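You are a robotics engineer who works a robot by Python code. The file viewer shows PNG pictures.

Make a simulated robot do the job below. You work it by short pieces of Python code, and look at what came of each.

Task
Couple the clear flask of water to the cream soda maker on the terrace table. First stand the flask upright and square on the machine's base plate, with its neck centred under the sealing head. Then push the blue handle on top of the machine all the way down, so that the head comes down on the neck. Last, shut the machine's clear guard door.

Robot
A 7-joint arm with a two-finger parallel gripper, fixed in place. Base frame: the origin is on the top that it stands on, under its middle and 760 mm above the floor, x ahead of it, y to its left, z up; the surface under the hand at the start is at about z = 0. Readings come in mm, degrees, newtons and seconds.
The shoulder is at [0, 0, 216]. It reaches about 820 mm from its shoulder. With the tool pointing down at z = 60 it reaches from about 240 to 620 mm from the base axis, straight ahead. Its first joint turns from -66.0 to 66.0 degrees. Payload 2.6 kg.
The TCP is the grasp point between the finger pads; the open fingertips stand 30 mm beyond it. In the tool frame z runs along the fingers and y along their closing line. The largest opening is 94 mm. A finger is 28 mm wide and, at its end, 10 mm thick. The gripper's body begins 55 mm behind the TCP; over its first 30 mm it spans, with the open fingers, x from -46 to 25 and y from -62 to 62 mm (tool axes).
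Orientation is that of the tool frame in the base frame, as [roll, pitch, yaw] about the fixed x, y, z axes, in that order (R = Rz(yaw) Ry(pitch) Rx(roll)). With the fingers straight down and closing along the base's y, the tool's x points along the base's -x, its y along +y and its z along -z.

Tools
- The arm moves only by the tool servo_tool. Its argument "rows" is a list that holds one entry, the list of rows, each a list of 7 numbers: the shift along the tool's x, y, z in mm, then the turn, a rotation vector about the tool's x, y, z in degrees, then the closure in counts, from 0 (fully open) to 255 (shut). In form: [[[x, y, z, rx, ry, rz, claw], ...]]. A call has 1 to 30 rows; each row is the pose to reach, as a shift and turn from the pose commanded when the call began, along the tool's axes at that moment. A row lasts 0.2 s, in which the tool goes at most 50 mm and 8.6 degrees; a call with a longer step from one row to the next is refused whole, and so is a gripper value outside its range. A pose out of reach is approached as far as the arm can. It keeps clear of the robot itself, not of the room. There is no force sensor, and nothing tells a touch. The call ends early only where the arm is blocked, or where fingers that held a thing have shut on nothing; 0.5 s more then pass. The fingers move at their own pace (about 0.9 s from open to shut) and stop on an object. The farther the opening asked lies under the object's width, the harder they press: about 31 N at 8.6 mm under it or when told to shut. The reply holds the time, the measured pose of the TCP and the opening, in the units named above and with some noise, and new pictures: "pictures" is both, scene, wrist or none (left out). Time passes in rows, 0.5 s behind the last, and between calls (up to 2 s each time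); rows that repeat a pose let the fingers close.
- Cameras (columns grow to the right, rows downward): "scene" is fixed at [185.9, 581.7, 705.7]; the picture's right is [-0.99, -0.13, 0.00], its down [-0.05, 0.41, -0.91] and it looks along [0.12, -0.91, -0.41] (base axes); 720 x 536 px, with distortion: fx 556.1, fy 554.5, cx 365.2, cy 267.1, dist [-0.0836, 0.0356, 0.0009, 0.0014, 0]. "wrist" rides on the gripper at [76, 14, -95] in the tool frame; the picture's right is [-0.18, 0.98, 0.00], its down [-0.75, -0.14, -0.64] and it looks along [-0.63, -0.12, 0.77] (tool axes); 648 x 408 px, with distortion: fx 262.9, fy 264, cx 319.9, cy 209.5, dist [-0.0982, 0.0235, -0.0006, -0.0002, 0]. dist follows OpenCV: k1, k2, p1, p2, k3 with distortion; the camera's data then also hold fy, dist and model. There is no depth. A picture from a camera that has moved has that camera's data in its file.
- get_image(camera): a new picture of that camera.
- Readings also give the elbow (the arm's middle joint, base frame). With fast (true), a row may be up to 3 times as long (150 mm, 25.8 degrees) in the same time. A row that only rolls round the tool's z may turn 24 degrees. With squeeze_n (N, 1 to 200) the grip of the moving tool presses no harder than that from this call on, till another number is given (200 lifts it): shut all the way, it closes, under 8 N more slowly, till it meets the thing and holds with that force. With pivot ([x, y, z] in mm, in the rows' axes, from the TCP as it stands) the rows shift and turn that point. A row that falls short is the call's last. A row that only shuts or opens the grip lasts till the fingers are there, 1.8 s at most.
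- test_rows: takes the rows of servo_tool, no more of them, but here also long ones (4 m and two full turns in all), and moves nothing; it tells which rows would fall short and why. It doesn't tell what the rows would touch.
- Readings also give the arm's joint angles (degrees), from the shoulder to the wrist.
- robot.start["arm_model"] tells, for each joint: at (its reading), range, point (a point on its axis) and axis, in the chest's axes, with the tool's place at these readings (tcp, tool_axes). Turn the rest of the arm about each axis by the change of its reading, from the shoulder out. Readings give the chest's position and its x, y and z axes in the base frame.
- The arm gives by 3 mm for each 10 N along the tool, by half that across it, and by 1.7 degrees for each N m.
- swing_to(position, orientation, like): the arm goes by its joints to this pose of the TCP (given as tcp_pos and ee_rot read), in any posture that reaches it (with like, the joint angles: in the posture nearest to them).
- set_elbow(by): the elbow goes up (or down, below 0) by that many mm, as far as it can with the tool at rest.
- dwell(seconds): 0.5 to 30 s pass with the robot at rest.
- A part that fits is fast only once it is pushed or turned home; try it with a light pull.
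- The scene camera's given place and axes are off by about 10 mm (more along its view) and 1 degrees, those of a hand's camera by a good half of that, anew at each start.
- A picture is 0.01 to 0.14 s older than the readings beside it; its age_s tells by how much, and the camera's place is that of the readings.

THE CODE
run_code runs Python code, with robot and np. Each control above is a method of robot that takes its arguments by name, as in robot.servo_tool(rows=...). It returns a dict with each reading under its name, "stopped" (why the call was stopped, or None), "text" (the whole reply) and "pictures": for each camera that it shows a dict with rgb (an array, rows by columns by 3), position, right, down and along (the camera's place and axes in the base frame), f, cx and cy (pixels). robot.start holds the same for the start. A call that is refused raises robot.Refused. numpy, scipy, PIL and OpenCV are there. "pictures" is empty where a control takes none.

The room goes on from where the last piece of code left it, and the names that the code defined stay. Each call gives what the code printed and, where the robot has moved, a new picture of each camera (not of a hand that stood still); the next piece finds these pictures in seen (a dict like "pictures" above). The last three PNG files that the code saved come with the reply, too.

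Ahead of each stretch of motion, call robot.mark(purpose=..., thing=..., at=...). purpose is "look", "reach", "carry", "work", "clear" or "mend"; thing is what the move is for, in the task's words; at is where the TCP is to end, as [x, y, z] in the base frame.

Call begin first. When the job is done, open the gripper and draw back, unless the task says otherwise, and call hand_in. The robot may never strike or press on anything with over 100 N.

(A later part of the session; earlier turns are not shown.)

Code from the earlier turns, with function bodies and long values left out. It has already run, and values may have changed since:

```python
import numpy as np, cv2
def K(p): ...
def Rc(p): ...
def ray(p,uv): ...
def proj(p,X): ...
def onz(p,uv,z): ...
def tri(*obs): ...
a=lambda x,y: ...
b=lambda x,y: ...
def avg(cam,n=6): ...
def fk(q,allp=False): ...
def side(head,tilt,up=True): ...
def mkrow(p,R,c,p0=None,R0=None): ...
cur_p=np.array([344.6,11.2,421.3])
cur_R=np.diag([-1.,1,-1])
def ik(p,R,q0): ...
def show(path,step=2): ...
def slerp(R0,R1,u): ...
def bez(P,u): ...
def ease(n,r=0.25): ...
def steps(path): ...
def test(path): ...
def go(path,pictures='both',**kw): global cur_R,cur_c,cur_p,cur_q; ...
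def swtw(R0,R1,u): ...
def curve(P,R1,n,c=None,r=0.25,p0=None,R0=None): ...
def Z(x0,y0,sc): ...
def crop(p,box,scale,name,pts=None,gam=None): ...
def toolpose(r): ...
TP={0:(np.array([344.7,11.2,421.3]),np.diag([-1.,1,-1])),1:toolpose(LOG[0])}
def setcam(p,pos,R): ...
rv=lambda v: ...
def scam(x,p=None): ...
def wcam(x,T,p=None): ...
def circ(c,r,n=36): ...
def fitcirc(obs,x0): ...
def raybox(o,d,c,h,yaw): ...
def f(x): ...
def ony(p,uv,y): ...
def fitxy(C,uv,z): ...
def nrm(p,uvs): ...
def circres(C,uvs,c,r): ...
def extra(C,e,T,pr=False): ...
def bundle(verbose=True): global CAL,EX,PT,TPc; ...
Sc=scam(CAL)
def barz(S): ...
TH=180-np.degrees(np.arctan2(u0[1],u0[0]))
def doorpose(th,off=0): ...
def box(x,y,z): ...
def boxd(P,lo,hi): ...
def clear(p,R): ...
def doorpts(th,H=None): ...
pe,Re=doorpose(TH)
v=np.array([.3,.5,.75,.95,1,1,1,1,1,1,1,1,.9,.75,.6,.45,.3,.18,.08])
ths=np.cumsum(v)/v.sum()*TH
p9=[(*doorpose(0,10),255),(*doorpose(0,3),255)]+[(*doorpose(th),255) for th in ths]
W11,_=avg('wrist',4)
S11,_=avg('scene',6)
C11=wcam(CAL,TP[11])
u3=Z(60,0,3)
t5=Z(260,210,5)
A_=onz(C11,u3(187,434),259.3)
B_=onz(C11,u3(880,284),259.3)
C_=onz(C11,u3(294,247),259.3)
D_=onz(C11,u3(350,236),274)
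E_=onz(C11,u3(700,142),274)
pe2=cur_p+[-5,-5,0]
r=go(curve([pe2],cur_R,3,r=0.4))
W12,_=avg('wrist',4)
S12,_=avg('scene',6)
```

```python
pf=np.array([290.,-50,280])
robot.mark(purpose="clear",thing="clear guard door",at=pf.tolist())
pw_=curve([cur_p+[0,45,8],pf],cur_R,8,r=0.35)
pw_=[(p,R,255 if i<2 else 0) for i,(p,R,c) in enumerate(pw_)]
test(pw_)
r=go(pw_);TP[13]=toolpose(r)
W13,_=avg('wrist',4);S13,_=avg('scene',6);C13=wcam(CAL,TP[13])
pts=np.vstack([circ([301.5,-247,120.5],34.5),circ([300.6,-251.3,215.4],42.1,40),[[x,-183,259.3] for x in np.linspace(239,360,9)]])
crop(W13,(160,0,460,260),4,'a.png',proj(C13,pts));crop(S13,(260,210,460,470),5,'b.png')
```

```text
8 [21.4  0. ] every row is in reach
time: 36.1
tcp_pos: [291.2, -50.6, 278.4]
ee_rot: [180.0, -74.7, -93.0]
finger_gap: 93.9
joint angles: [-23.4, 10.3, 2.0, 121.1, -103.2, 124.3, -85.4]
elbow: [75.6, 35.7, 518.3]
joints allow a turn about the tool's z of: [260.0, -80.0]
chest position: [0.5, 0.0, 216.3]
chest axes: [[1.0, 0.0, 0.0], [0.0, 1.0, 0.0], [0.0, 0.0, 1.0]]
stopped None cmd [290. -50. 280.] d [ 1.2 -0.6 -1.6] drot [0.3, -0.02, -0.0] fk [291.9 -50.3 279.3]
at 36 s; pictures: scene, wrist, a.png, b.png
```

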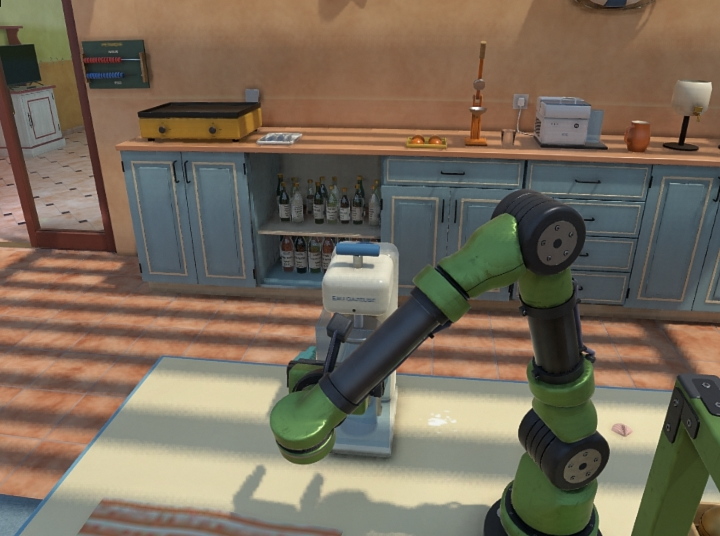

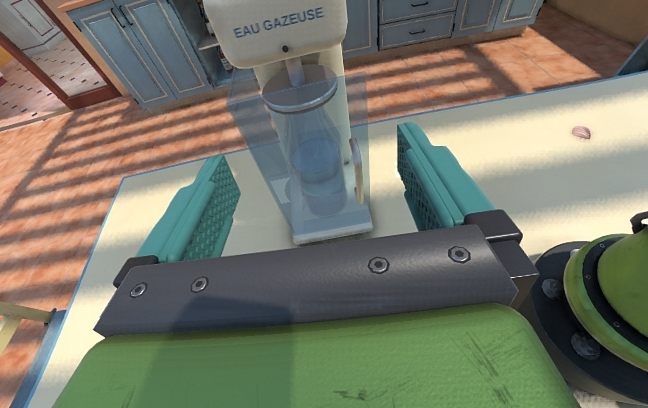

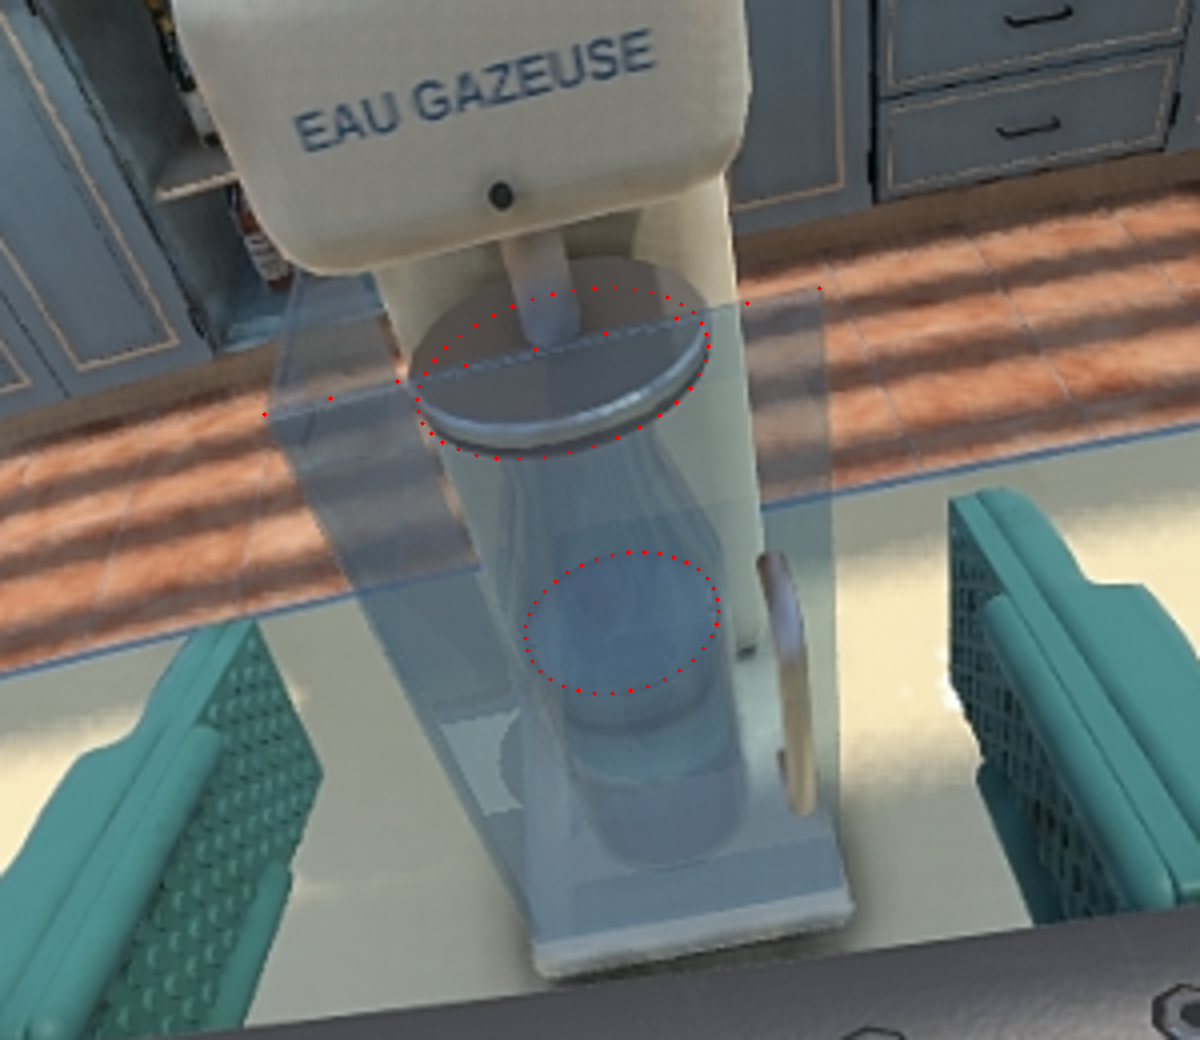

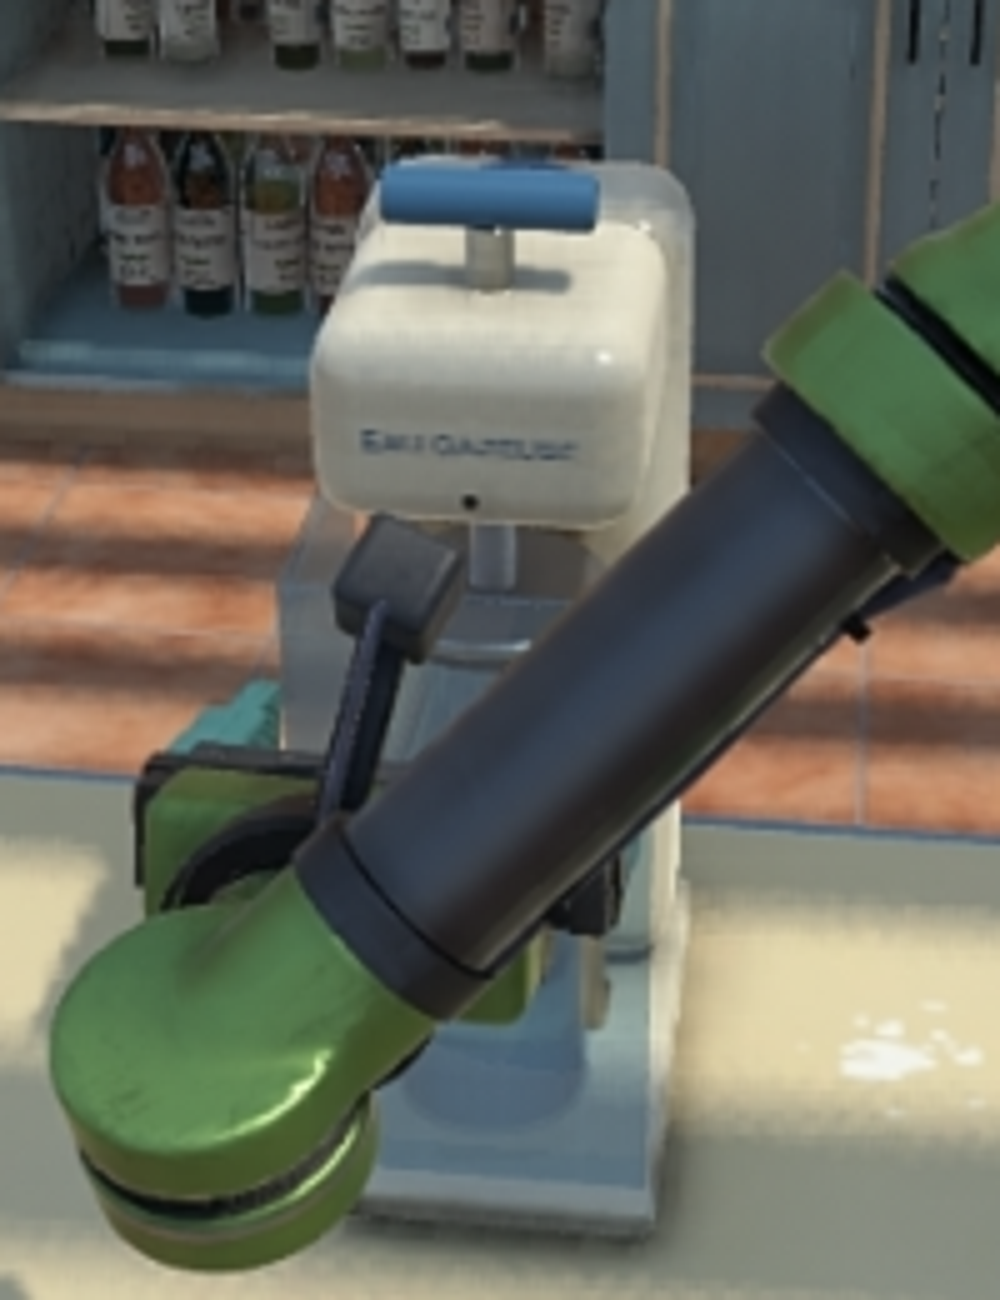

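Request:
hand_in()

```text
Handed in.
```

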